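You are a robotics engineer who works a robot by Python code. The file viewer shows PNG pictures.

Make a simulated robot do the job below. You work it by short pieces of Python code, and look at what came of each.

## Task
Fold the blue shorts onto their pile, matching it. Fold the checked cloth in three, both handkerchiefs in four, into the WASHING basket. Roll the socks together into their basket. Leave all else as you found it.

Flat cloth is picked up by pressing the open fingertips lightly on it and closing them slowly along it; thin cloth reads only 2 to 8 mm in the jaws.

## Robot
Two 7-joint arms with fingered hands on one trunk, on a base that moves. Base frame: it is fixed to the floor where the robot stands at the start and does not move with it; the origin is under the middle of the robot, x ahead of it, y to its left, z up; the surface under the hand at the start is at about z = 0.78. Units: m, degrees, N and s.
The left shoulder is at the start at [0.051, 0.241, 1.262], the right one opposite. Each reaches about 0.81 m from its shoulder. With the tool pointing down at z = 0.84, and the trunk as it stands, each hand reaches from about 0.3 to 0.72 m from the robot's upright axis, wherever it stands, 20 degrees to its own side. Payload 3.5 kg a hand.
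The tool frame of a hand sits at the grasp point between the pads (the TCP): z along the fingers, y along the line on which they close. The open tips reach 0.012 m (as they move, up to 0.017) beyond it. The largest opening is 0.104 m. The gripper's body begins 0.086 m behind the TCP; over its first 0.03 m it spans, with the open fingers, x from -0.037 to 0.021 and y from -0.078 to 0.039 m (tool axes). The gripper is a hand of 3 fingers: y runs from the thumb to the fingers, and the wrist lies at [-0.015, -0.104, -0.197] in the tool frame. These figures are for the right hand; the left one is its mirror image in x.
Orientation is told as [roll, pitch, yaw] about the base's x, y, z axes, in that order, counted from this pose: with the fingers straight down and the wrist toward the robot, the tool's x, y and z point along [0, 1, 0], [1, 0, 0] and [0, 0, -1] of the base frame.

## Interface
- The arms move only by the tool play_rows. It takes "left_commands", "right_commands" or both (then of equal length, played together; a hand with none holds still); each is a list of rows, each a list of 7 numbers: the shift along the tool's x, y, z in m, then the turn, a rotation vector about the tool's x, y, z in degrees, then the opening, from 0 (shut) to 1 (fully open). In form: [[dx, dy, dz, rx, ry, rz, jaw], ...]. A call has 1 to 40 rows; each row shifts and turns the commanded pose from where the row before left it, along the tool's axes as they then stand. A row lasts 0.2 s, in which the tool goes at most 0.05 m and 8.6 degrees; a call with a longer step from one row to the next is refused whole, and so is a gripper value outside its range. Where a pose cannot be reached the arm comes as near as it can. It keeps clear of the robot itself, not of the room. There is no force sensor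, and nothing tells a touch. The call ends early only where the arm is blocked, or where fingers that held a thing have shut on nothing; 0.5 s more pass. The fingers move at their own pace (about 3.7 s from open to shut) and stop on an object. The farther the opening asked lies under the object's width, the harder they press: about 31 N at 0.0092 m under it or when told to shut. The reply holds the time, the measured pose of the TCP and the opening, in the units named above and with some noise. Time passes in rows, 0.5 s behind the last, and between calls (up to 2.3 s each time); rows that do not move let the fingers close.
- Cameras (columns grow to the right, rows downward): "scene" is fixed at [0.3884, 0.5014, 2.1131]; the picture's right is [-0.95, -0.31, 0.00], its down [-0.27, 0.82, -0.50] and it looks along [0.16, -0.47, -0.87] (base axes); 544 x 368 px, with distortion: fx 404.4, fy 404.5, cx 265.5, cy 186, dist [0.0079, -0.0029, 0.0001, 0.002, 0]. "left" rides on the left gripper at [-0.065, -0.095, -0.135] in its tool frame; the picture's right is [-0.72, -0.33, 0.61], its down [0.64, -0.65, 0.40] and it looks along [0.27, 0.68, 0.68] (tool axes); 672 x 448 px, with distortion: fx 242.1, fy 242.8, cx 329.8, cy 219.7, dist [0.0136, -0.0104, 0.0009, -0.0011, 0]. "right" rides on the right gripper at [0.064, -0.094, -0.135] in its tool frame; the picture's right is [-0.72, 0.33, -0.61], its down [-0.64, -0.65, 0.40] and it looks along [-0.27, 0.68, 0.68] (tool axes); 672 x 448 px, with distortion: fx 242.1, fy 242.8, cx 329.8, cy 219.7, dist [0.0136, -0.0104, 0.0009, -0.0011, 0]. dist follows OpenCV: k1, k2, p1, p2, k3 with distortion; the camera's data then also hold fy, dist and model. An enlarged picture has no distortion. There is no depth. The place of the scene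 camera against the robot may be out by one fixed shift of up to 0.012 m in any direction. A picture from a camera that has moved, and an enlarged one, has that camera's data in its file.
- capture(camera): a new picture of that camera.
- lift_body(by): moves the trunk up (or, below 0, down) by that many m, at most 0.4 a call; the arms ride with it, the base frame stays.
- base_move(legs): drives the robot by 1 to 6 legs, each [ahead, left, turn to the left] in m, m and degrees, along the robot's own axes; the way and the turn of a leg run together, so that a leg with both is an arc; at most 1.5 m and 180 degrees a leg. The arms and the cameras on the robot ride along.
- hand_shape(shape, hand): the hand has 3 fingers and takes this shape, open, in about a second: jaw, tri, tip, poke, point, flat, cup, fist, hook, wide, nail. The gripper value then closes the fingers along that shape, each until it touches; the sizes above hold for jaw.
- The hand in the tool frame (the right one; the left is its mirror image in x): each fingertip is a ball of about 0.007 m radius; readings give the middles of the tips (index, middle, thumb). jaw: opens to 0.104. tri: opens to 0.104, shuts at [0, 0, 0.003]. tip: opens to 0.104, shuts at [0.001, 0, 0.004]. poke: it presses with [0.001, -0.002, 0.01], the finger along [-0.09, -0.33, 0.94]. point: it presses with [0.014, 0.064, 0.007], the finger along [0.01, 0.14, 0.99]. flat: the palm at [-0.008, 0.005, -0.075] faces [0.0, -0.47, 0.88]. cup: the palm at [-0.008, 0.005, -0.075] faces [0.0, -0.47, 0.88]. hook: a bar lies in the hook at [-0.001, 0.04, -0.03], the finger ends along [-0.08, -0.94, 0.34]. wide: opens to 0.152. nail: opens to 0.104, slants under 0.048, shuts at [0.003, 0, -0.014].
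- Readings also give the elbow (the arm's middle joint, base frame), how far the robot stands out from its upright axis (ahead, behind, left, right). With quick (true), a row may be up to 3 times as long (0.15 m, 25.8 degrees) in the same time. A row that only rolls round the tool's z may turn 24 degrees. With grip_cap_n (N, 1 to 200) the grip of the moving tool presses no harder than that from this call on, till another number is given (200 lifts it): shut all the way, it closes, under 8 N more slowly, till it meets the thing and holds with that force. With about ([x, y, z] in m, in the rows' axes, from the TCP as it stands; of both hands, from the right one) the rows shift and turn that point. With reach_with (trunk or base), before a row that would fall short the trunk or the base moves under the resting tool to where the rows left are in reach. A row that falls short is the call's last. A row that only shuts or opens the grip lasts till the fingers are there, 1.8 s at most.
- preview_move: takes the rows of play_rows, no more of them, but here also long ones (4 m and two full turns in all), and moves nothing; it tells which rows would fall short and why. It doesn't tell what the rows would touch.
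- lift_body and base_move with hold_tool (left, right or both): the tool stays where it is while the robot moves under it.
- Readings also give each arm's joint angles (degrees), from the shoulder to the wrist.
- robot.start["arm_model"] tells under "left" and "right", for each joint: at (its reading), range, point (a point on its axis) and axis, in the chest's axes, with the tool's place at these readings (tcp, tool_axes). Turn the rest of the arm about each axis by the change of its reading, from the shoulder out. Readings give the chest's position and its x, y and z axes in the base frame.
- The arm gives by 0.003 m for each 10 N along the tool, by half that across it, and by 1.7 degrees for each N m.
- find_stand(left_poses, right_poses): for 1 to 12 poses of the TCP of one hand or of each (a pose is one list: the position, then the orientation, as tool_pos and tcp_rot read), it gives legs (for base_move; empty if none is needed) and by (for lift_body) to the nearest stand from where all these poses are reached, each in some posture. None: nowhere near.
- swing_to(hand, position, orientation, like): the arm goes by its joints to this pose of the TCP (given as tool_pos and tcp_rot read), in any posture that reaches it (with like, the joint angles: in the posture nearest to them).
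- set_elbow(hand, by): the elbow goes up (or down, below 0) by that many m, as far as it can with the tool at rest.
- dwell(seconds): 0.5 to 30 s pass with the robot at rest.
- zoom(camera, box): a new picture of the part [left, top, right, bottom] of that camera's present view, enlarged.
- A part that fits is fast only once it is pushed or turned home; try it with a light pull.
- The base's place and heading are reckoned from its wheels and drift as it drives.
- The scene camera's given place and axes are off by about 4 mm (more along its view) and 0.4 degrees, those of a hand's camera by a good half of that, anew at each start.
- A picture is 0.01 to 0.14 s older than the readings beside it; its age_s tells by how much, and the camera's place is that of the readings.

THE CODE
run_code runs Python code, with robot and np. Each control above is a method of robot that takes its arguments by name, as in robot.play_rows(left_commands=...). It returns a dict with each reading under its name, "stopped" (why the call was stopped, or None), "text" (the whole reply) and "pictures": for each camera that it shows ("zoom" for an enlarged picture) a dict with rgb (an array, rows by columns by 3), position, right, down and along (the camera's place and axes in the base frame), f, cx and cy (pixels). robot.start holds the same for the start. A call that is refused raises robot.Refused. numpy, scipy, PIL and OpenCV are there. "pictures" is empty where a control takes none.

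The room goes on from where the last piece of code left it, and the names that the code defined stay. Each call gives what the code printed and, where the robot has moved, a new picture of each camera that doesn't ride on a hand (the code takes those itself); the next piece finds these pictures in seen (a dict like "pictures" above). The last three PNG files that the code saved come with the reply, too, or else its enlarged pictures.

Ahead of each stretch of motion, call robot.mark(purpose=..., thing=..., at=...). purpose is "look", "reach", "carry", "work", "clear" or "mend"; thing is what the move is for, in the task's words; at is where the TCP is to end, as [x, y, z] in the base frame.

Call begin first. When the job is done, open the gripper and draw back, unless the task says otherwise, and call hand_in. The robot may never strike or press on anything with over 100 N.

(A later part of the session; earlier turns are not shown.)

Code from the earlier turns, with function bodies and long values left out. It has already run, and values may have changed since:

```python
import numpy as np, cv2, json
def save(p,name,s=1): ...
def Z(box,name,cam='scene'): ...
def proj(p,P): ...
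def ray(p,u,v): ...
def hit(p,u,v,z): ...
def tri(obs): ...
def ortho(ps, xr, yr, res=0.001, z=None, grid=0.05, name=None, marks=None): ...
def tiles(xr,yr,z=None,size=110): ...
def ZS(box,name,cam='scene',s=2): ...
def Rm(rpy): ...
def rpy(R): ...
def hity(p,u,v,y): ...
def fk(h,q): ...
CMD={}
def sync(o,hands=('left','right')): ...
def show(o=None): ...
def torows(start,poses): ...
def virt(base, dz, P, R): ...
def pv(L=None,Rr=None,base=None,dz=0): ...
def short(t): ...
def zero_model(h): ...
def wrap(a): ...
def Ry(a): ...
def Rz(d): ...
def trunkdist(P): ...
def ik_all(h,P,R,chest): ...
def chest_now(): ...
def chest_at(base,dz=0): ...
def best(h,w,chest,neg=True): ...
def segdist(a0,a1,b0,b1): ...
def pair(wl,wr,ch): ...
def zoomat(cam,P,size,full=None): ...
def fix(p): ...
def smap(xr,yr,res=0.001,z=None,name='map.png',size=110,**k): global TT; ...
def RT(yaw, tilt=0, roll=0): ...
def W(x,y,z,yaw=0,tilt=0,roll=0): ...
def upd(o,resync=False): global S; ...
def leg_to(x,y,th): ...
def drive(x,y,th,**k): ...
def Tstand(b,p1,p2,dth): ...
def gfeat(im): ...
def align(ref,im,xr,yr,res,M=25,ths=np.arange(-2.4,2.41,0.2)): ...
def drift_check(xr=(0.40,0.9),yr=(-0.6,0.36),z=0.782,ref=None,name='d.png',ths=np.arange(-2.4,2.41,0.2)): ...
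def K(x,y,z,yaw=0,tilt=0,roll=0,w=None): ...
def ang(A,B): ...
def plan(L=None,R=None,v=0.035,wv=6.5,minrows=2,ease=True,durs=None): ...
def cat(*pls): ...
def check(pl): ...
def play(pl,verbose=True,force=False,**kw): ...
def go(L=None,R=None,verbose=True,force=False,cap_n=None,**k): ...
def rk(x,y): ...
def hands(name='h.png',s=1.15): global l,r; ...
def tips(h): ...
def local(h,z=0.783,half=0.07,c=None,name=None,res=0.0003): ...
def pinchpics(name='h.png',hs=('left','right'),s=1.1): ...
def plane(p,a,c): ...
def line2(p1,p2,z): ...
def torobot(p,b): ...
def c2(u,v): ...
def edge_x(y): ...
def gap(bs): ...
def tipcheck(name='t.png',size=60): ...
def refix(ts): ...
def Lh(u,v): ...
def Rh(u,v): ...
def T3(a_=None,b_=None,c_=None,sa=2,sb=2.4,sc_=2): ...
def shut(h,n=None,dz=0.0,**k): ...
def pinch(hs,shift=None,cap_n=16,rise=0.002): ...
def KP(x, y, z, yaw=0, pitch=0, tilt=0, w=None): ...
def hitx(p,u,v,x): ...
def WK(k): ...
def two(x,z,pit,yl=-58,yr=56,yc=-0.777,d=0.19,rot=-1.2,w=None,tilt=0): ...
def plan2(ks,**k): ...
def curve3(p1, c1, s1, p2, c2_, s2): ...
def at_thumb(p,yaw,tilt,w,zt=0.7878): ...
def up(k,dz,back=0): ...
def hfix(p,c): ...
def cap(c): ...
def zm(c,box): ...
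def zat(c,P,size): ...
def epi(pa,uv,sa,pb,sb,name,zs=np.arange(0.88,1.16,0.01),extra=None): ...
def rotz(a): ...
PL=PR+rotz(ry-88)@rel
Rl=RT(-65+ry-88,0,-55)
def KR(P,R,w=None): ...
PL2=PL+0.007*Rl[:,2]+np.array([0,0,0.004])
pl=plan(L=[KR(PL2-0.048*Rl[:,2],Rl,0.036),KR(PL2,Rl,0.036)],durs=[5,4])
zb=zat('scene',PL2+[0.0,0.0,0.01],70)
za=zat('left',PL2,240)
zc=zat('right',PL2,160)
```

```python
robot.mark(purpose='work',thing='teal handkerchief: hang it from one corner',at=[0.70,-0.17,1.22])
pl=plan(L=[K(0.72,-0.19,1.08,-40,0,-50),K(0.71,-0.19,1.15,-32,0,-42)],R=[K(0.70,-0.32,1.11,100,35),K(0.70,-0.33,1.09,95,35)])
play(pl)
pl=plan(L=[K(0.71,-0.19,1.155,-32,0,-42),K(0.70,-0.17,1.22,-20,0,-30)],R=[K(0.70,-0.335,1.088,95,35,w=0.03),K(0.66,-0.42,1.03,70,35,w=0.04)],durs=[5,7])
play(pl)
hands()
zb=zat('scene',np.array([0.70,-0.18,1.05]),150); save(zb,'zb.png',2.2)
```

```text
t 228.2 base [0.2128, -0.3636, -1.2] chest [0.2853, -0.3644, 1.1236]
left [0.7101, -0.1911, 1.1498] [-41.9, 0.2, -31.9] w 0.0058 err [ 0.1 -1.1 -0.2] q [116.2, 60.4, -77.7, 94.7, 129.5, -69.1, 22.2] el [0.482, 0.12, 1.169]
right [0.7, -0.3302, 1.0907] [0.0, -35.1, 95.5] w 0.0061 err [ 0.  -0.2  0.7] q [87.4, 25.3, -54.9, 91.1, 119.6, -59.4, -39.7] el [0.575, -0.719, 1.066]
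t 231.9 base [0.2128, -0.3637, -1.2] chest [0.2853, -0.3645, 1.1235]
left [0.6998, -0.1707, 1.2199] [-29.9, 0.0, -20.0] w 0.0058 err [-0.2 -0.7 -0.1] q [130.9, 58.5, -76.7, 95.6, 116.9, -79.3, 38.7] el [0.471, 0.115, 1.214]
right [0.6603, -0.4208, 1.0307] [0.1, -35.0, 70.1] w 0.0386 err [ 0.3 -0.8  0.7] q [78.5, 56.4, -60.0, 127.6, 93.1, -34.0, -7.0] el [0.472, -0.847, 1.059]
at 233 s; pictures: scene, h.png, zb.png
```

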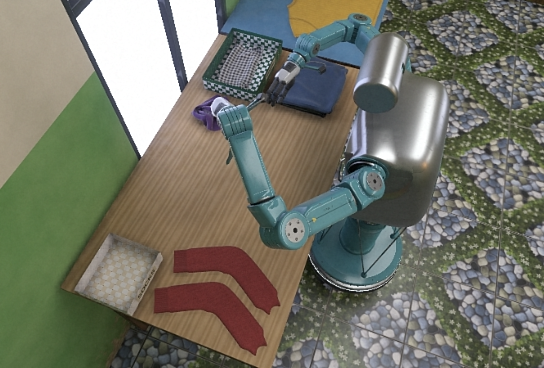

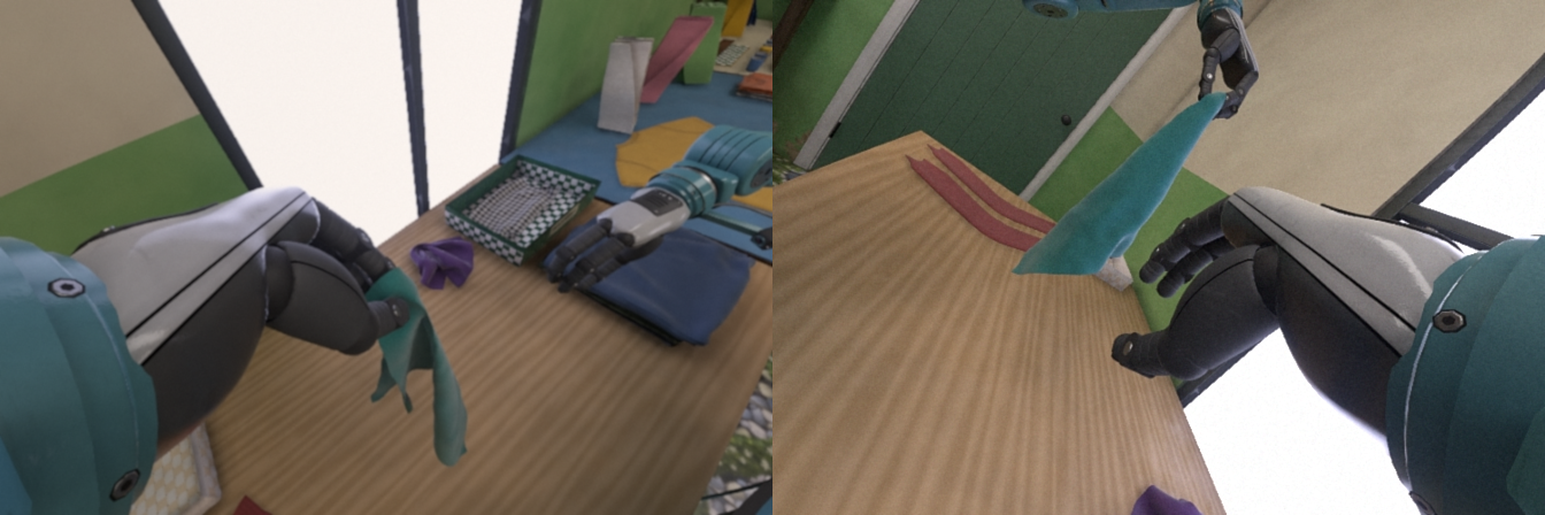

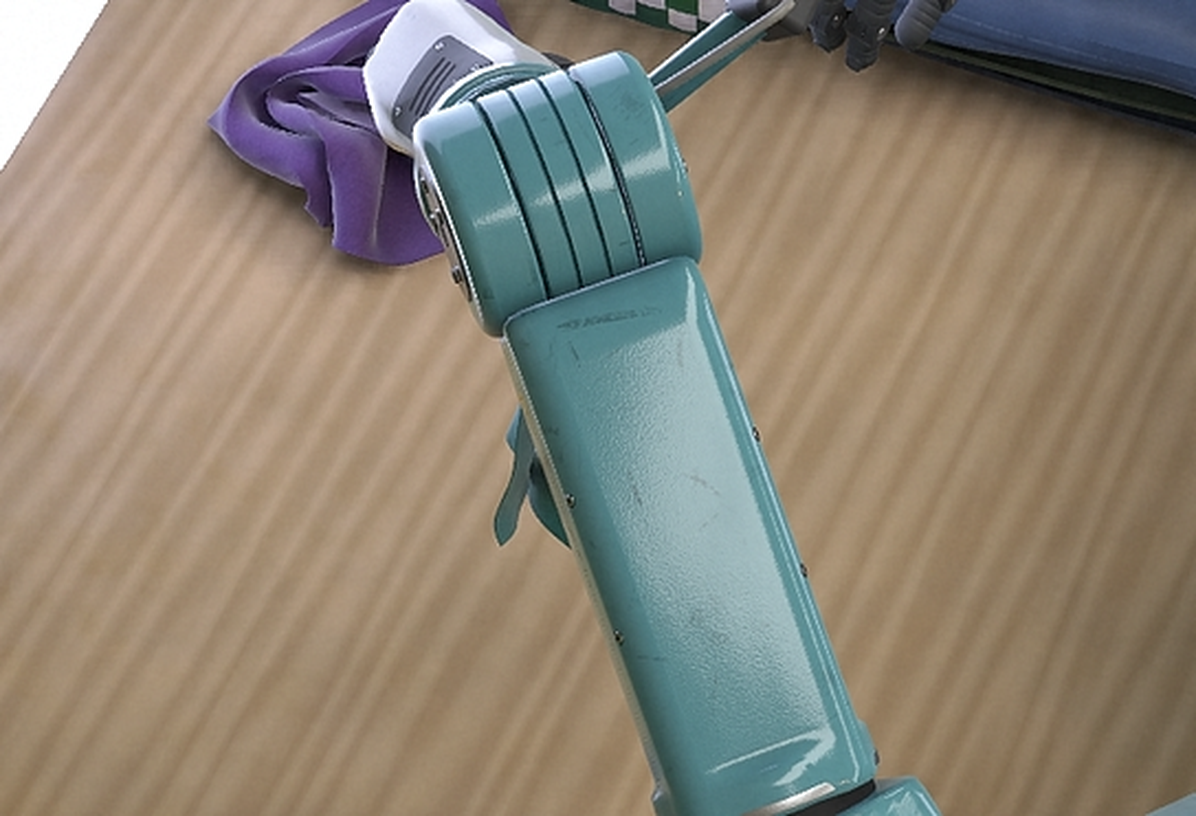

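```python
za=zm('left',[230,220,515,410]); save(za,'za.png',2)
zc=zm('right',[160,60,445,250]); save(zc,'zc.png',2)
```

```text
at 236 s; pictures: za.png, zc.png
```

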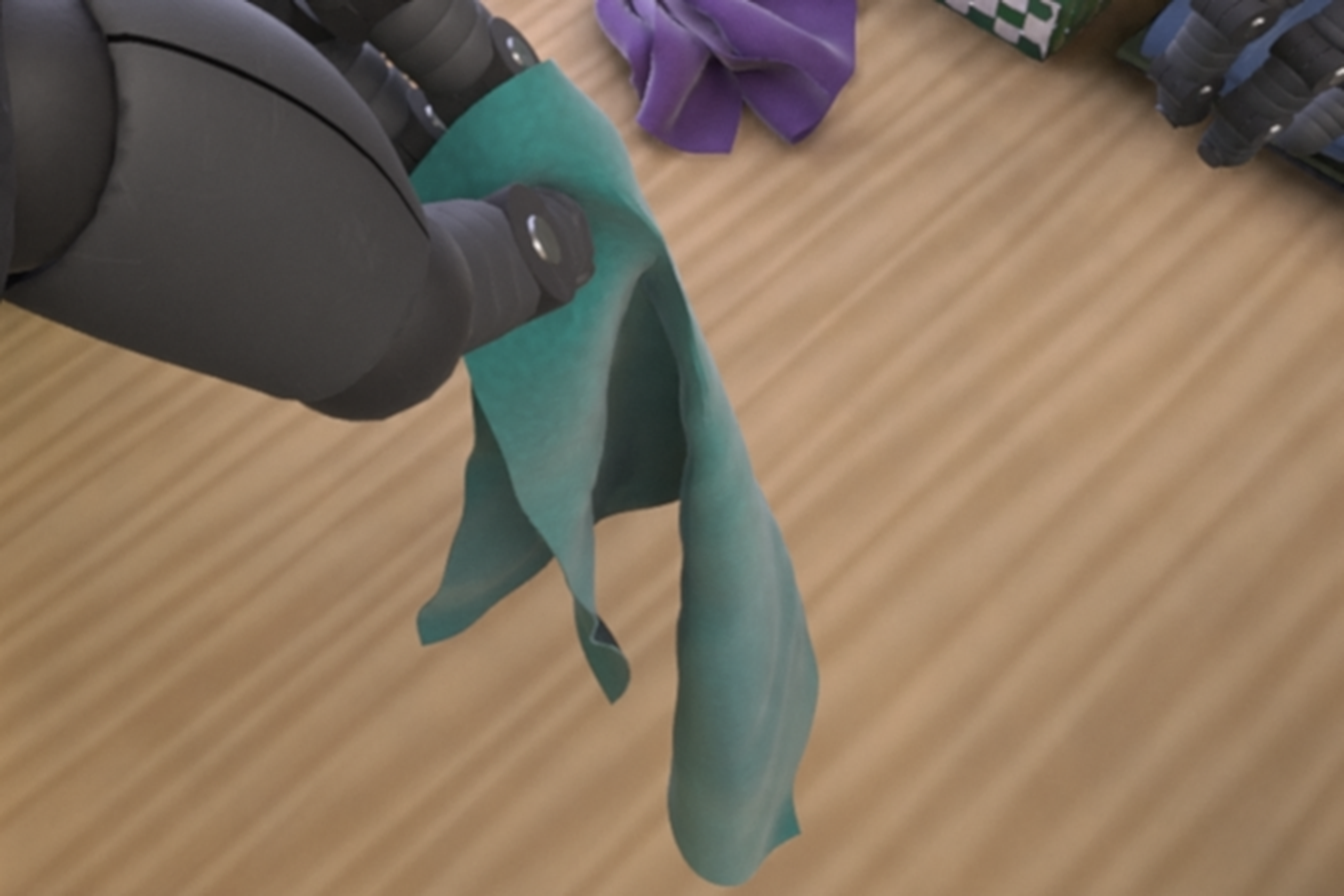

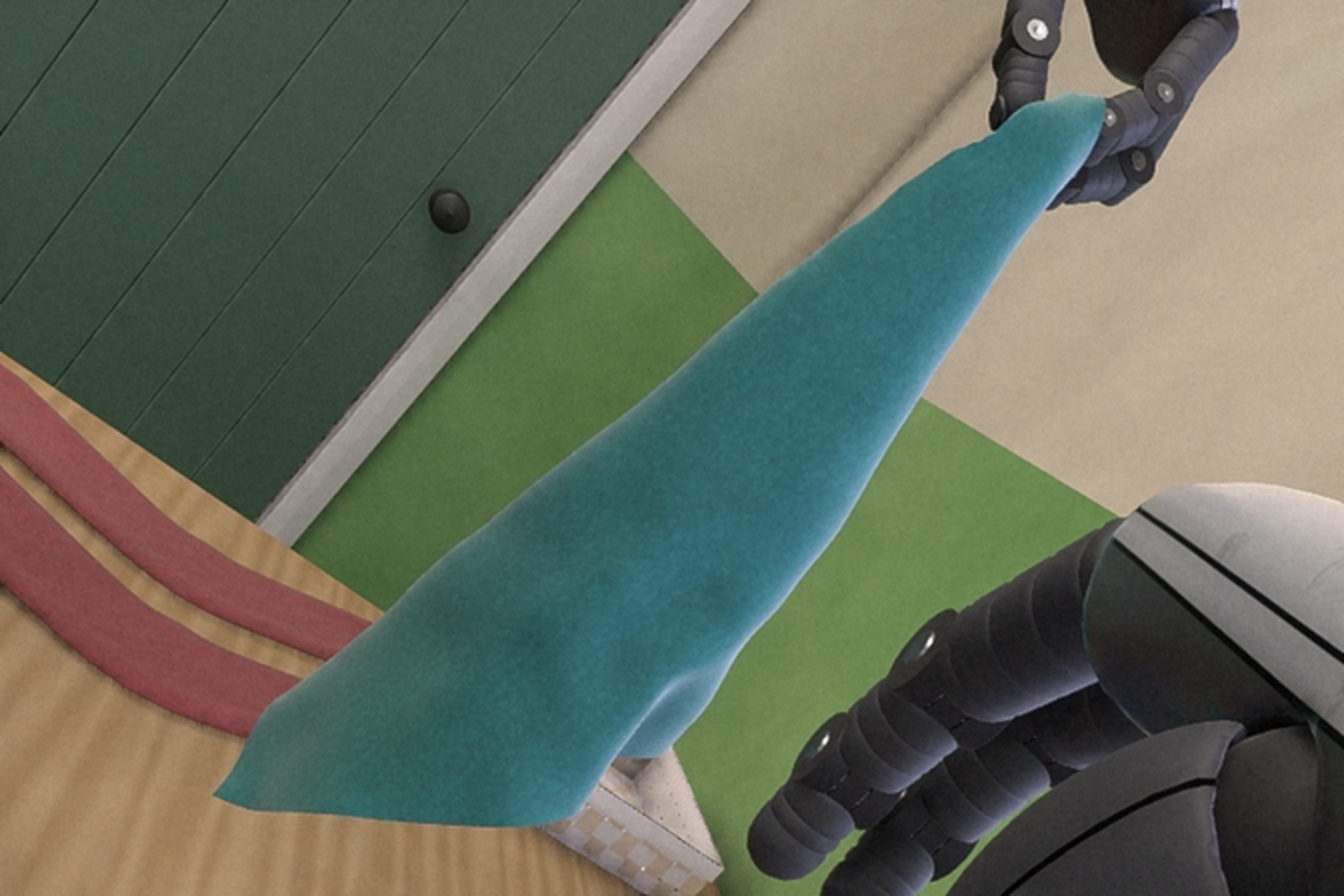

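```python
zb=zat('scene',np.array([0.70,-0.15,0.97]),60); save(zb,'zb.png',2)
print('low',T3((800,832),None,(215,795)))
epi(za,[(422,645),(612,703),(598,622),(550,560),(470,450),(800,832)],2,zb,2,'e.png',zs=np.arange(0.84,1.2,0.01))
epi(za,[(422,645),(612,703),(598,622),(550,560),(470,450),(800,832)],2,zc,2,'e2.png',zs=np.arange(0.84,1.2,0.01))
print(za['position'])
```

```text
low (array([ 0.644 , -0.1836,  0.8798]), array([1.1, 1.1]))
[ 0.6173 -0.1243  1.3691]
at 237 s; pictures: zb.png, e.png, e2.png
```

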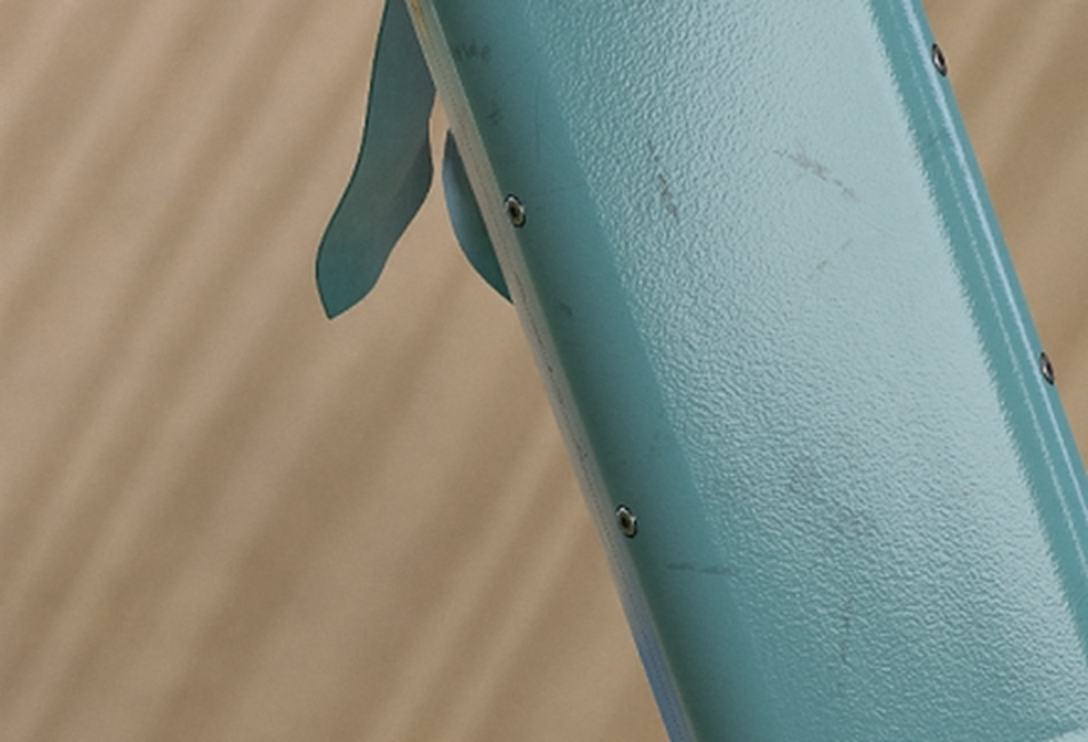

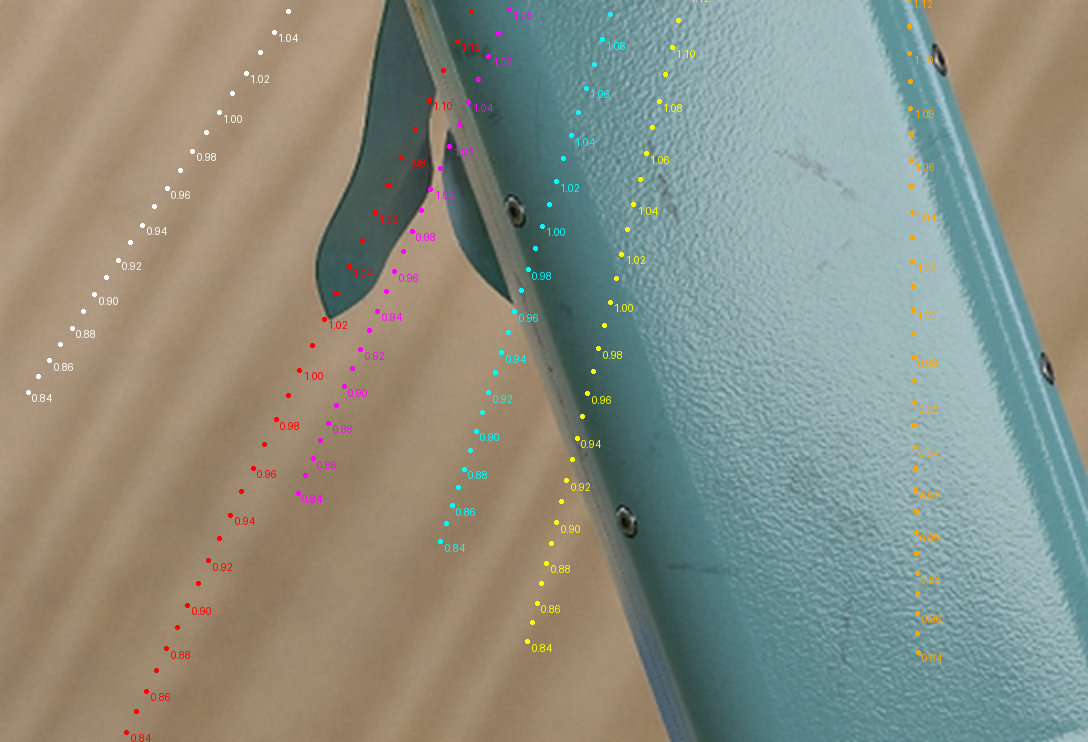

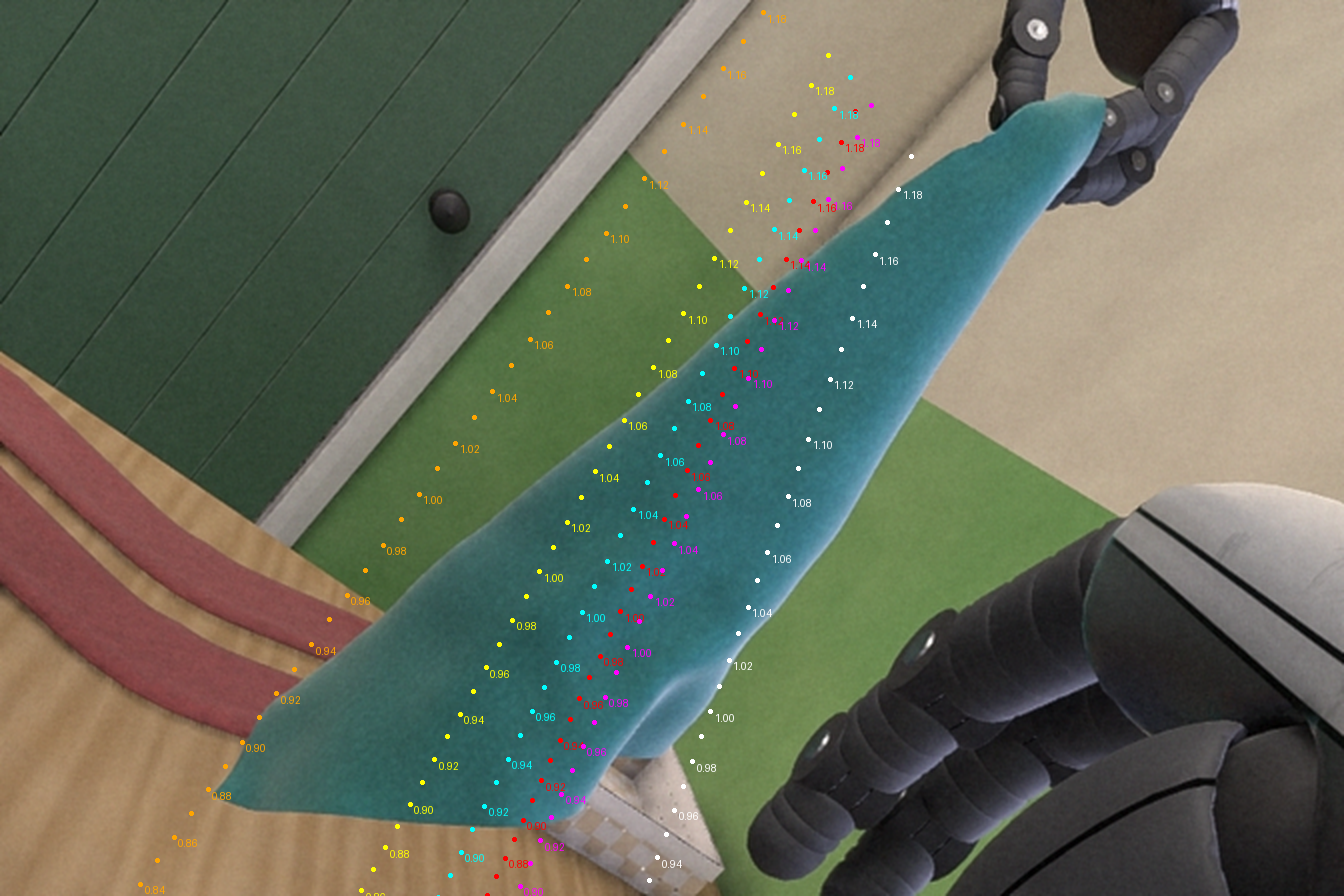

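```python
T1=hit(za,422/2,645/2,1.02); T3p=hit(za,612/2,703/2,0.975); print(T1,T3p, hit(za,550/2,560/2,1.0),hit(za,680/2,500/2,0.98),hit(za,470/2,450/2,1.1))
ch=chest_now()
for P in [(0.62,-0.25,1.17),(0.70,-0.17,1.17),(0.62,-0.10,1.17),(0.72,-0.3,1.17)]:
    print(P,[(y,[int(best('left',WK(K(*P,y,t,ro)),ch)[0]) for t,ro in ((0,-30),(20,-20),(20,20))]) for y in (-125,-100,40,60,80)])
```

```text
[ 0.7301 -0.1215  1.02  ] [ 0.6937 -0.1548  0.975 ] [ 0.7283 -0.1652  1.    ] [ 0.7192 -0.2111  0.98  ] [ 0.7294 -0.1565  1.1   ]
(0.62, -0.25, 1.17) [(-125, [0, 5, 28]), (-100, [13, 21, 25]), (40, [-15, -23, -5]), (60, [-13, -10, -7]), (80, [-6, -7, -13])]
(0.7, -0.17, 1.17) [(-125, [-26, -21, 17]), (-100, [-3, 7, 34]), (40, [19, 13, 7]), (60, [14, 9, 5]), (80, [9, 5, -3])]
(0.62, -0.1, 1.17) [(-125, [-7, -7, 13]), (-100, [2, 6, 27]), (40, [7, -1, 0]), (60, [6, -8, -1]), (80, [1, -1, -1])]
(0.72, -0.3, 1.17) [(-125, [-34, -27, 27]), (-100, [-17, 15, 45]), (40, [23, 15, -3]), (60, [16, 8, -11]), (80, [10, -4, -18])]
at 237 s; pictures: none, as the robot has not moved
```

```python
robot.mark(purpose='work',thing='teal handkerchief: offer the next corner to the right hand',at=[0.70,-0.22,1.19])
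pl=plan(L=[K(0.70,-0.22,1.19,-90,20,25)],R=[K(0.68,-0.44,1.03,68,35,w=0.036)])
print(check(pl))
play(pl)
robot.dwell(seconds=0.5)
hands()
zb=zat('scene',np.array([0.70,-0.22,1.03]),130); save(zb,'zb.png',2.2)
```

```text
(14, 'every row is in reach')
t 240.5 base [0.2128, -0.3637, -1.2] chest [0.2854, -0.3644, 1.1234]
left [0.7003, -0.2205, 1.1899] [24.8, -19.8, -90.1] w 0.0058 err [ 0.3 -0.5 -0.1] q [115.0, 59.6, -64.5, 107.7, 121.0, -61.7, -37.1] el [0.483, 0.119, 1.172]
right [0.6811, -0.4403, 1.0307] [0.1, -34.9, 68.3] w 0.036 err [ 1.1 -0.3  0.7] q [77.5, 57.6, -58.4, 124.0, 97.8, -34.9, -12.6] el [0.466, -0.851, 1.058]
at 242 s; pictures: scene, h.png, zb.png
```

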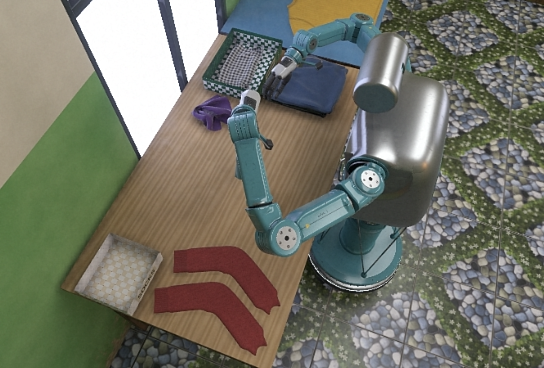

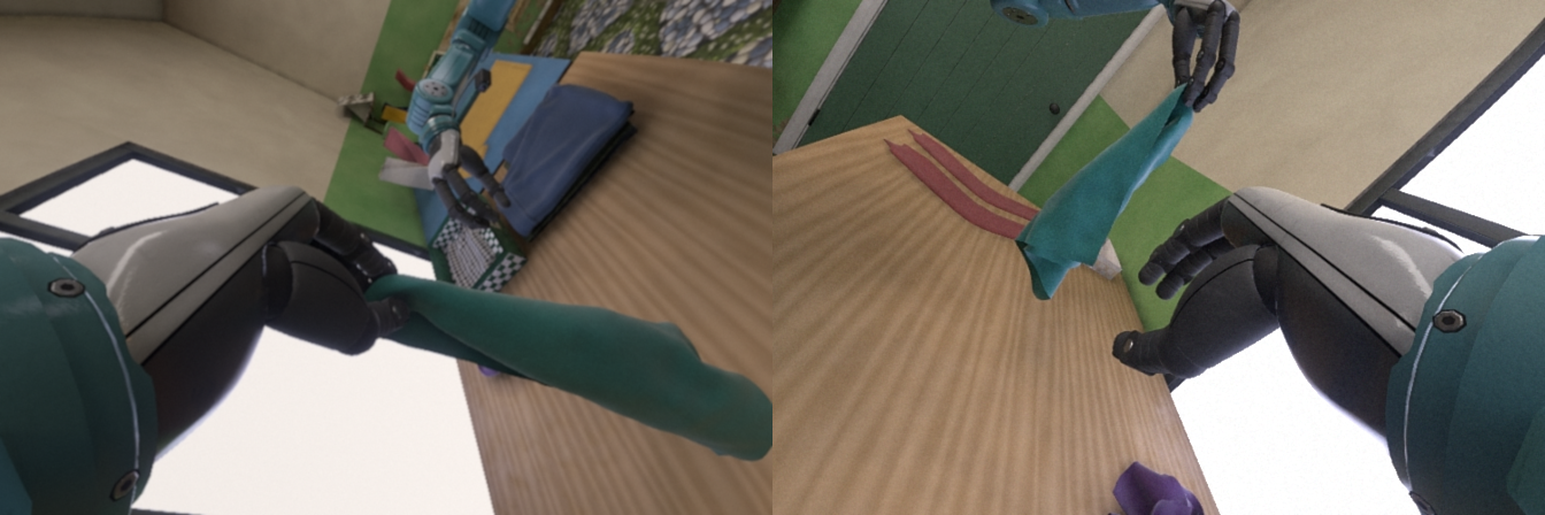

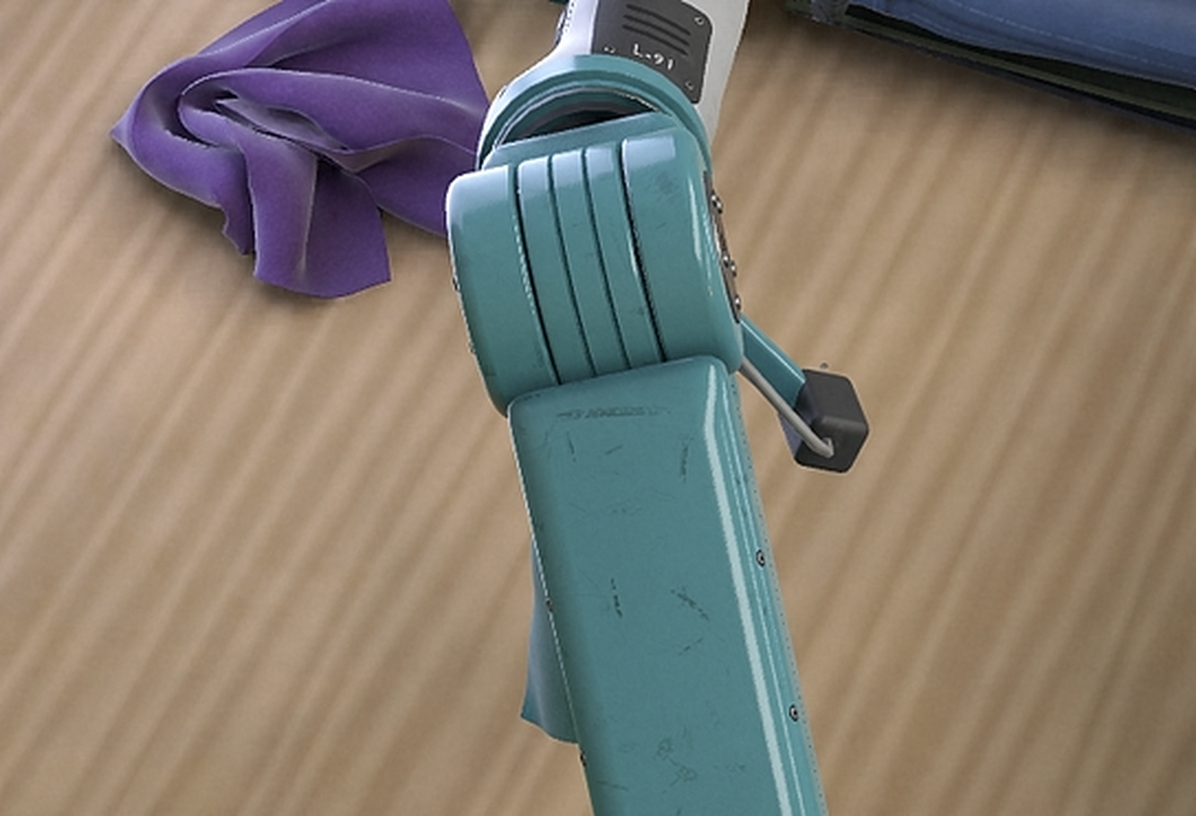

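```python
za=zm('left',[300,190,672,438]); save(za,'za.png',2)
zc=zm('right',[130,60,445,270]); save(zc,'zc.png',2)
```

```text
at 242 s; pictures: za.png, zc.png
```

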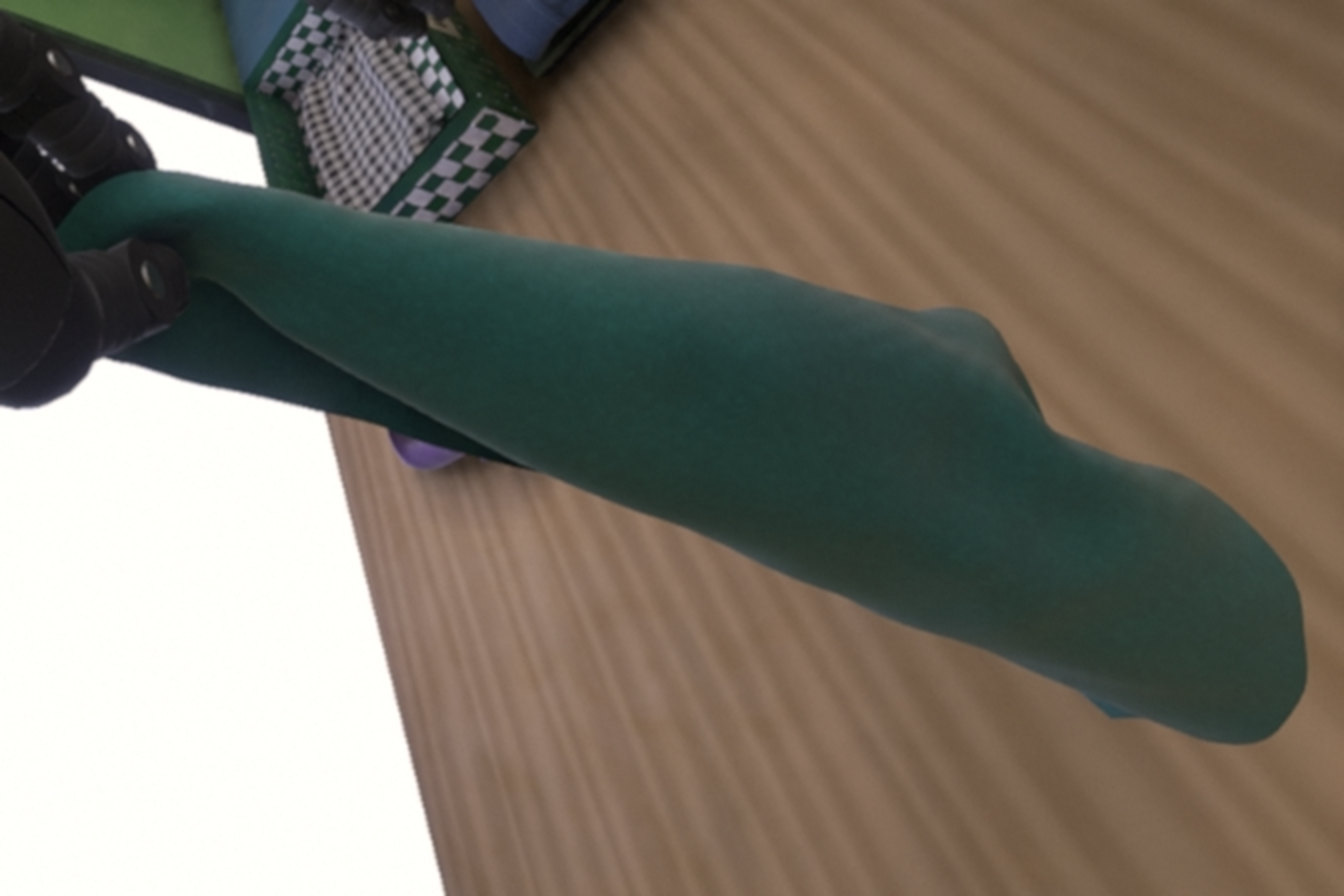

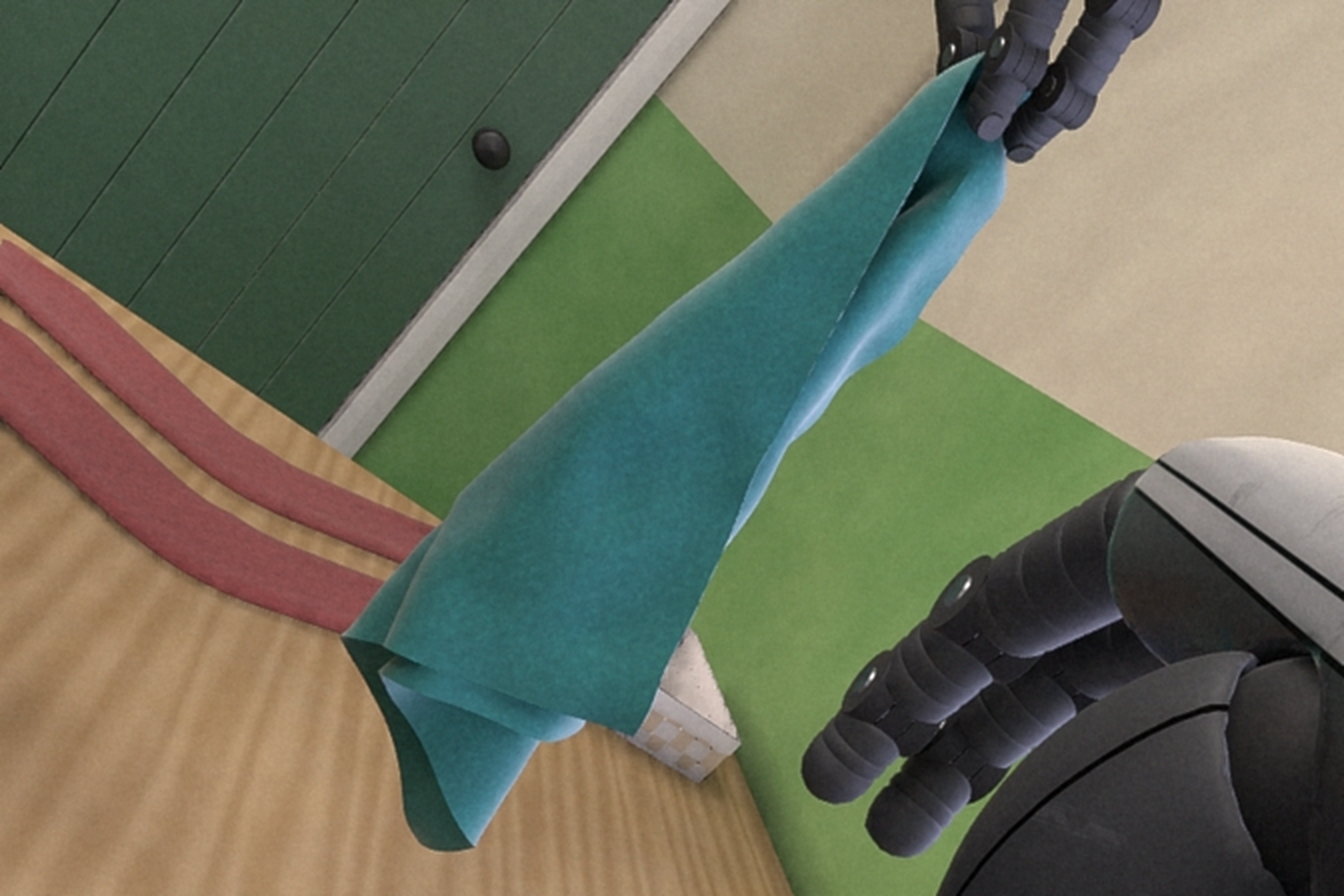

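```python
zc0=zc
PLt=CMD['left'][0]
for z in np.arange(0.93,0.99,0.005):
    P=hit(zc,635/2,735/2,z); print(np.round(P,3),round(np.linalg.norm(P-PLt),3))
print('low',T3((1113,717),None,(475,847)))
print(zc['position'])
```

```text
[ 0.784 -0.187  0.93 ] 0.275
[ 0.777 -0.199  0.935] 0.267
[ 0.77  -0.211  0.94 ] 0.26
[ 0.763 -0.223  0.945] 0.253
[ 0.756 -0.235  0.95 ] 0.247
[ 0.749 -0.247  0.955] 0.242
[ 0.742 -0.259  0.96 ] 0.237
[ 0.735 -0.271  0.965] 0.233
[ 0.728 -0.282  0.97 ] 0.23
[ 0.721 -0.294  0.975] 0.228
[ 0.714 -0.306  0.98 ] 0.227
[ 0.707 -0.318  0.985] 0.227
low (array([ 0.7479, -0.194 ,  0.8482]), array([12.2, 12.2]))
[ 0.5625 -0.5598  1.0868]
at 242 s; pictures: none, as the robot has not moved
```

```python
sh=np.array([-0.07,0.02,0.0])
T1e=np.array([0.742,-0.259,0.96])+sh
Rr=RT(58,0,50)
pre=T1e+np.array([0,0,0.015])-0.085*Rr[:,2]
print(pre,best('right',WK(KR(pre,Rr)),ch)[0],best('left',WK(K(*(PLt+sh),-90,20,25)),ch)[0])
robot.mark(purpose='reach',thing='teal handkerchief: neighbouring corner',at=T1e.tolist())
PL0=np.array(PLt)
pl=plan(L=[K(*(PL0+sh),-90,20,25)],R=[KR(pre,Rr,0.036)])
print(check(pl))
play(pl)
robot.dwell(seconds=0.5)
hands()
zc=zat('right',T1e+[0,0,0.02],240); save(zc,'zc.png',2)
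```

```text
[ 0.7272 -0.2735  1.0296] 31.926717212460304 23.130298718678404
(11, 'every row is in reach')
t 245.1 base [0.2128, -0.3637, -1.2] chest [0.285, -0.3645, 1.1244]
left [0.6302, -0.2005, 1.1896] [24.8, -19.8, -90.0] w 0.0058 err [ 0.2 -0.5 -0.4] q [117.3, 70.6, -61.8, 120.7, 126.0, -61.3, -32.3] el [0.432, 0.149, 1.167]
right [0.7276, -0.2734, 1.0297] [49.8, 0.2, 58.4] w 0.036 err [0.4 0.1 0.1] q [93.2, 6.8, -66.4, 57.9, 120.4, -71.9, 3.0] el [0.6, -0.622, 1.087]
at 246 s; pictures: scene, h.png, zc.png
```

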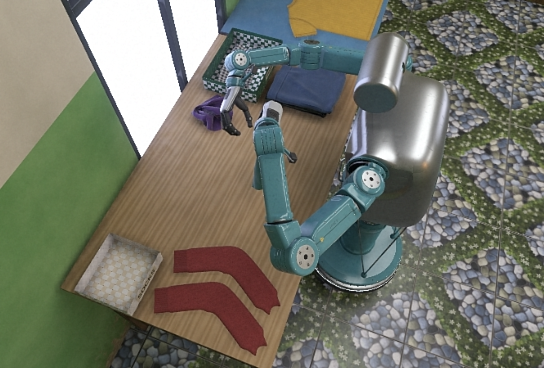

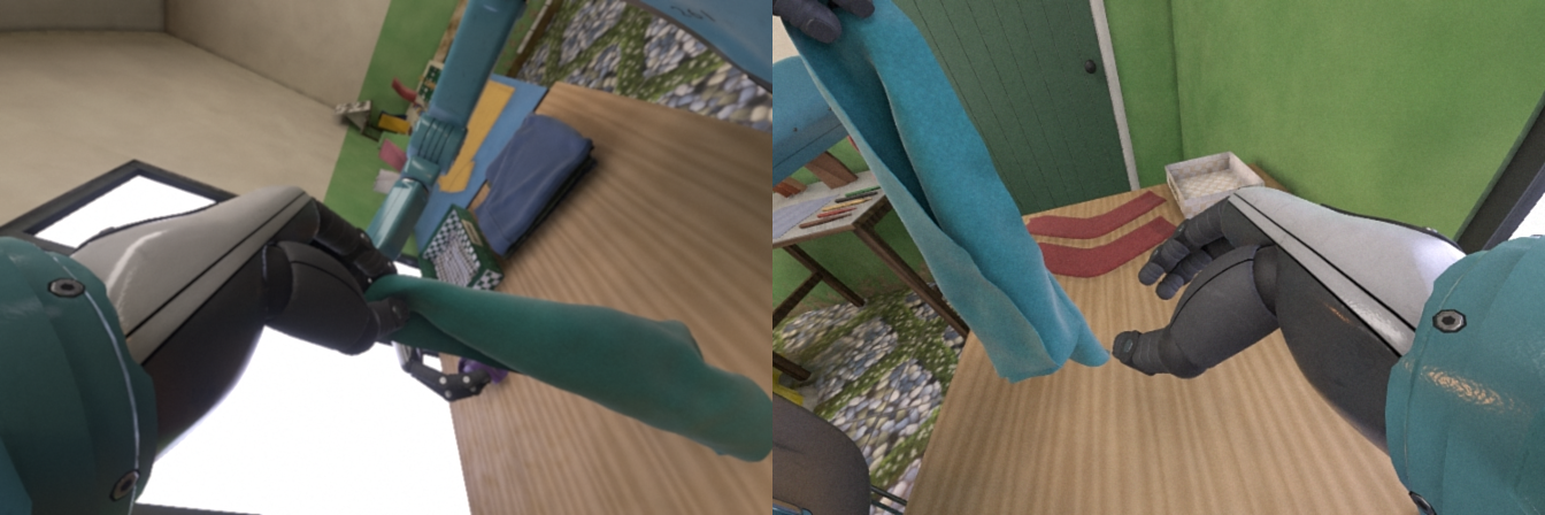

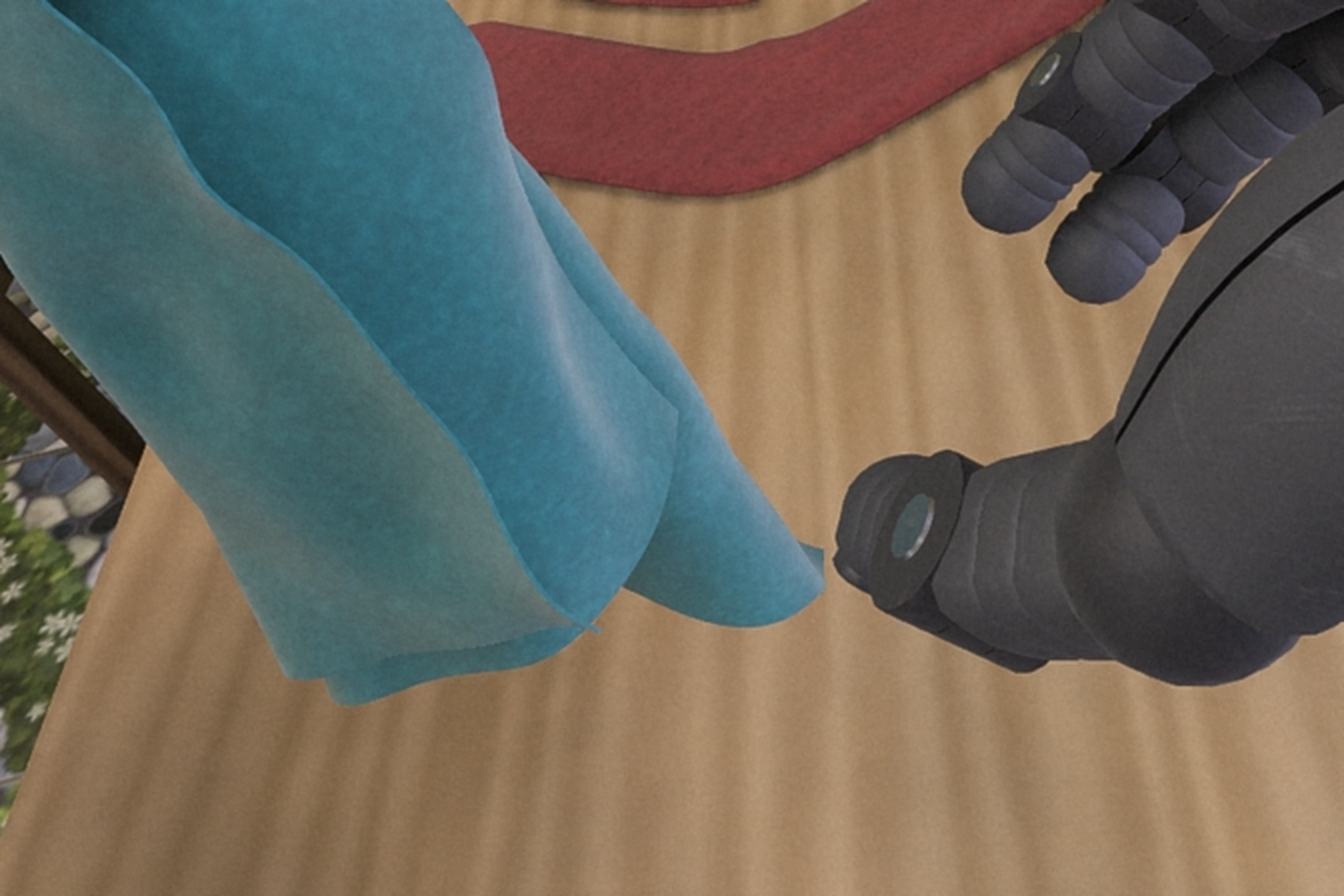

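```python
def shifted(p,d):
    q=dict(p); q['position']=np.array(p['position'])+d; return q
z0=shifted(zc0,sh)
print(tri([(z0,635/2,735/2),(zc,600/2,632/2)]))
eC=curve3(z0,[(635,735),(650,705),(670,660),(700,600),(725,550),(750,480)],2,zc,[(600,632),(545,595),(500,520),(460,445),(390,365),(320,280),(220,200),(150,90),(50,0)],2)
eE=curve3(z0,[(635,735),(585,720),(530,702),(460,675),(390,648)],2,zc,[(600,632),(570,625),(500,645),(400,655),(330,677),(288,677)],2)
eI=curve3(z0,[(585,722),(560,740),(530,737),(460,708),(385,670)],2,zc,[(678,410),(668,500),(630,580),(585,630),(530,665),(420,682),(345,705),(328,685)],2)
print(eC);print(eE);print(eI)
```

```text
(array([ 0.656 , -0.2631,  0.9715]), [np.float64(0.0014896371949410115), np.float64(0.0014896371949409272)])
[[ 0.656  -0.2631  0.9715  1.4896]
 [ 0.6538 -0.2632  0.9818  0.0327]
 [ 0.6506 -0.2587  0.9965  0.0777]
 [ 0.648  -0.251   1.0164  0.0234]
 [ 0.6445 -0.2471  1.0334  0.0199]
 [ 0.6371 -0.2416  1.055   0.1494]]
[[ 0.656  -0.2631  0.9715  1.4896]
 [ 0.6461 -0.2525  0.9614  0.0258]
 [ 0.6296 -0.248   0.9553  0.0742]
 [ 0.6095 -0.2399  0.9478  0.0422]
 [ 0.5889 -0.2351  0.9421  0.0098]]
[[ 0.6566 -0.2338  0.9526  0.0083]
 [ 0.6512 -0.2373  0.9449  1.3135]
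 [ 0.647  -0.2298  0.9357  0.0018]
 [ 0.6162 -0.2413  0.9385  0.0435]
 [ 0.5917 -0.2367  0.9355  0.0331]]
at 246 s; pictures: none, as the robot has not moved
```

```python
Rr=RT(60,-5,57)
Pp=np.array([0.6315,-0.2475,0.979]); tg=Pp-0.011*Rr[:,1]
print(best('right',WK(KR(tg,Rr)),ch)[0])
robot.mark(purpose='reach',thing='teal handkerchief: neighbouring corner',at=tg.tolist())
pl=plan(R=[KR(tg-0.055*Rr[:,2]-0.003*Rr[:,1],Rr,0.028),KR(tg,Rr,0.028)],durs=[4,5])
play(pl)
zc=zat('right',tg,240); save(zc,'zc.png',1.6)
zb=zat('scene',tg,70); save(zb,'zb.png',1.6)
```

```text
39.07052374559769
t 248.5 base [0.2128, -0.3637, -1.2] chest [0.2853, -0.3644, 1.1237]
left [0.6302, -0.2003, 1.1898] [24.7, -19.8, -90.1] w 0.0058 err [ 0.2 -0.3 -0.2] q [117.4, 70.5, -61.7, 120.6, 126.1, -61.5, -32.2] el [0.433, 0.149, 1.166]
right [0.6261, -0.2574, 0.9799] [56.9, 5.2, 60.1] w 0.0299 err [ 0.1 -0.4 -0.1] q [84.2, 14.8, -72.0, 85.1, 117.9, -60.0, 18.8] el [0.586, -0.663, 1.038]
at 250 s; pictures: scene, zc.png, zb.png
```

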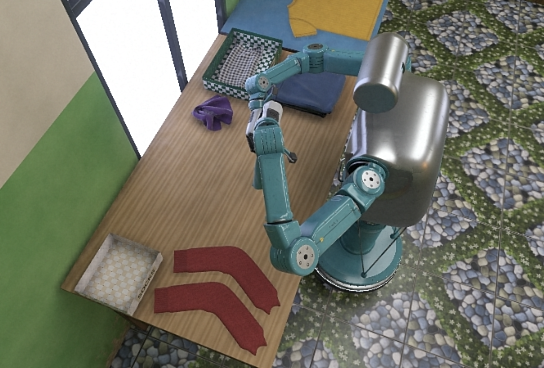

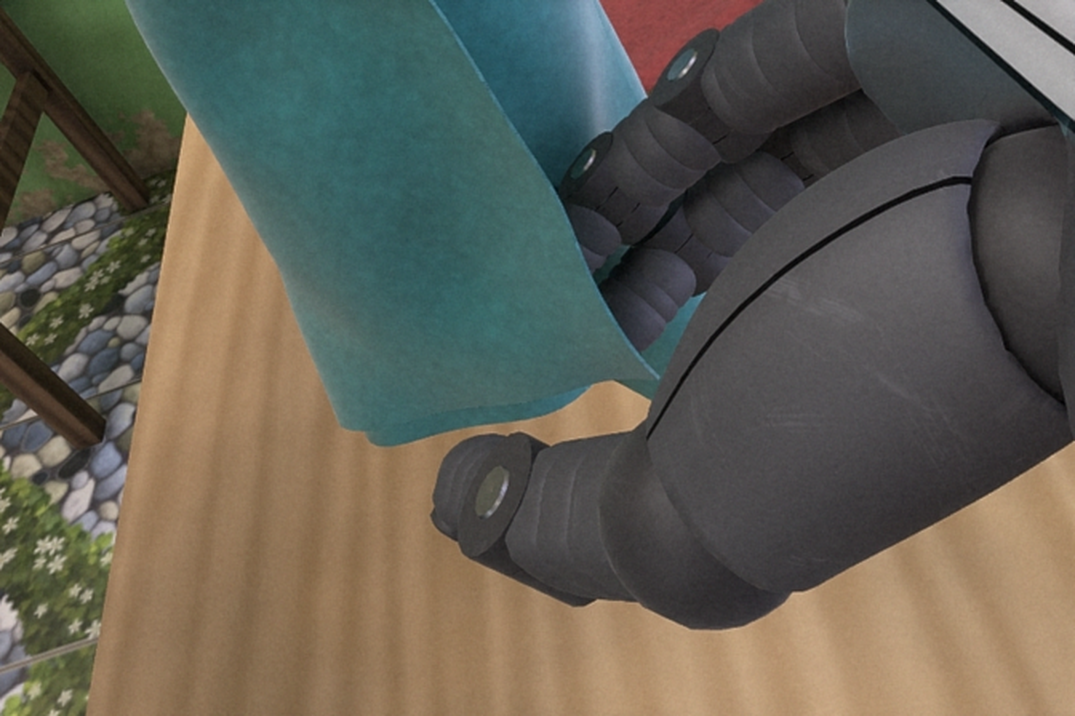

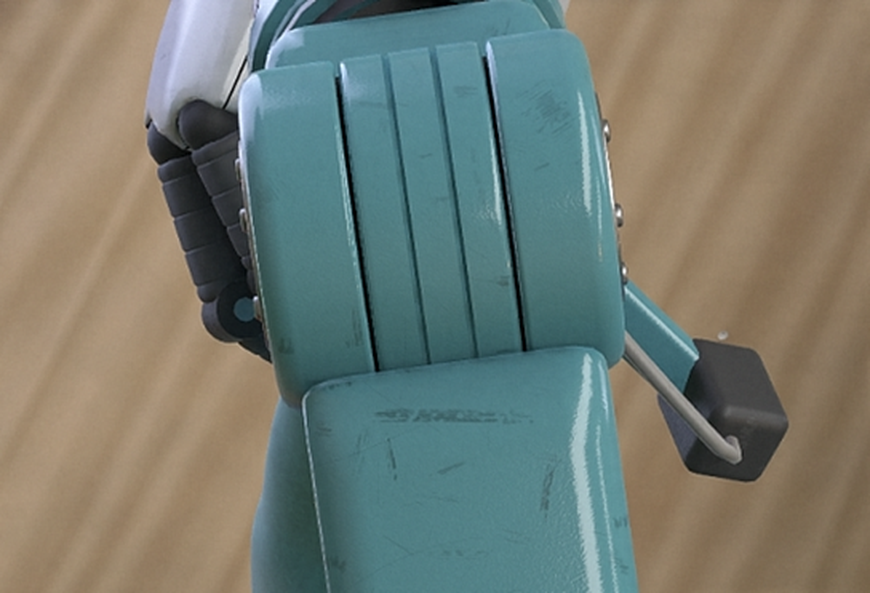

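```python
shut('right',n=5,cap_n=16)
print(tips('right'))
zc=zat('right',tg,240); save(zc,'zc.png',1.4)
```

```text
t 253.8 base [0.2128, -0.3637, -1.2] chest [0.2853, -0.3644, 1.1237]
left [0.6302, -0.2004, 1.1898] [24.7, -19.8, -90.1] w 0.0058 err [ 0.2 -0.4 -0.2] q [117.4, 70.5, -61.7, 120.6, 126.1, -61.5, -32.2] el [0.433, 0.149, 1.166]
right [0.6264, -0.2576, 0.98] [56.8, 5.2, 60.0] w 0.0 err [ 0.4 -0.6  0. ] q [84.3, 14.9, -72.0, 85.0, 117.8, -59.9, 18.8] el [0.586, -0.663, 1.039]
right [[0.0053, 0.0063, 0.0032], [-0.0099, 0.0017, 0.0025], [0.0015, -0.006, 0.0017]]
[[ 0.6248 -0.2492  0.9821]
 [ 0.6297 -0.2586  0.9702]
 [ 0.6215 -0.2616  0.9809]]
at 254 s; pictures: scene, zc.png
```

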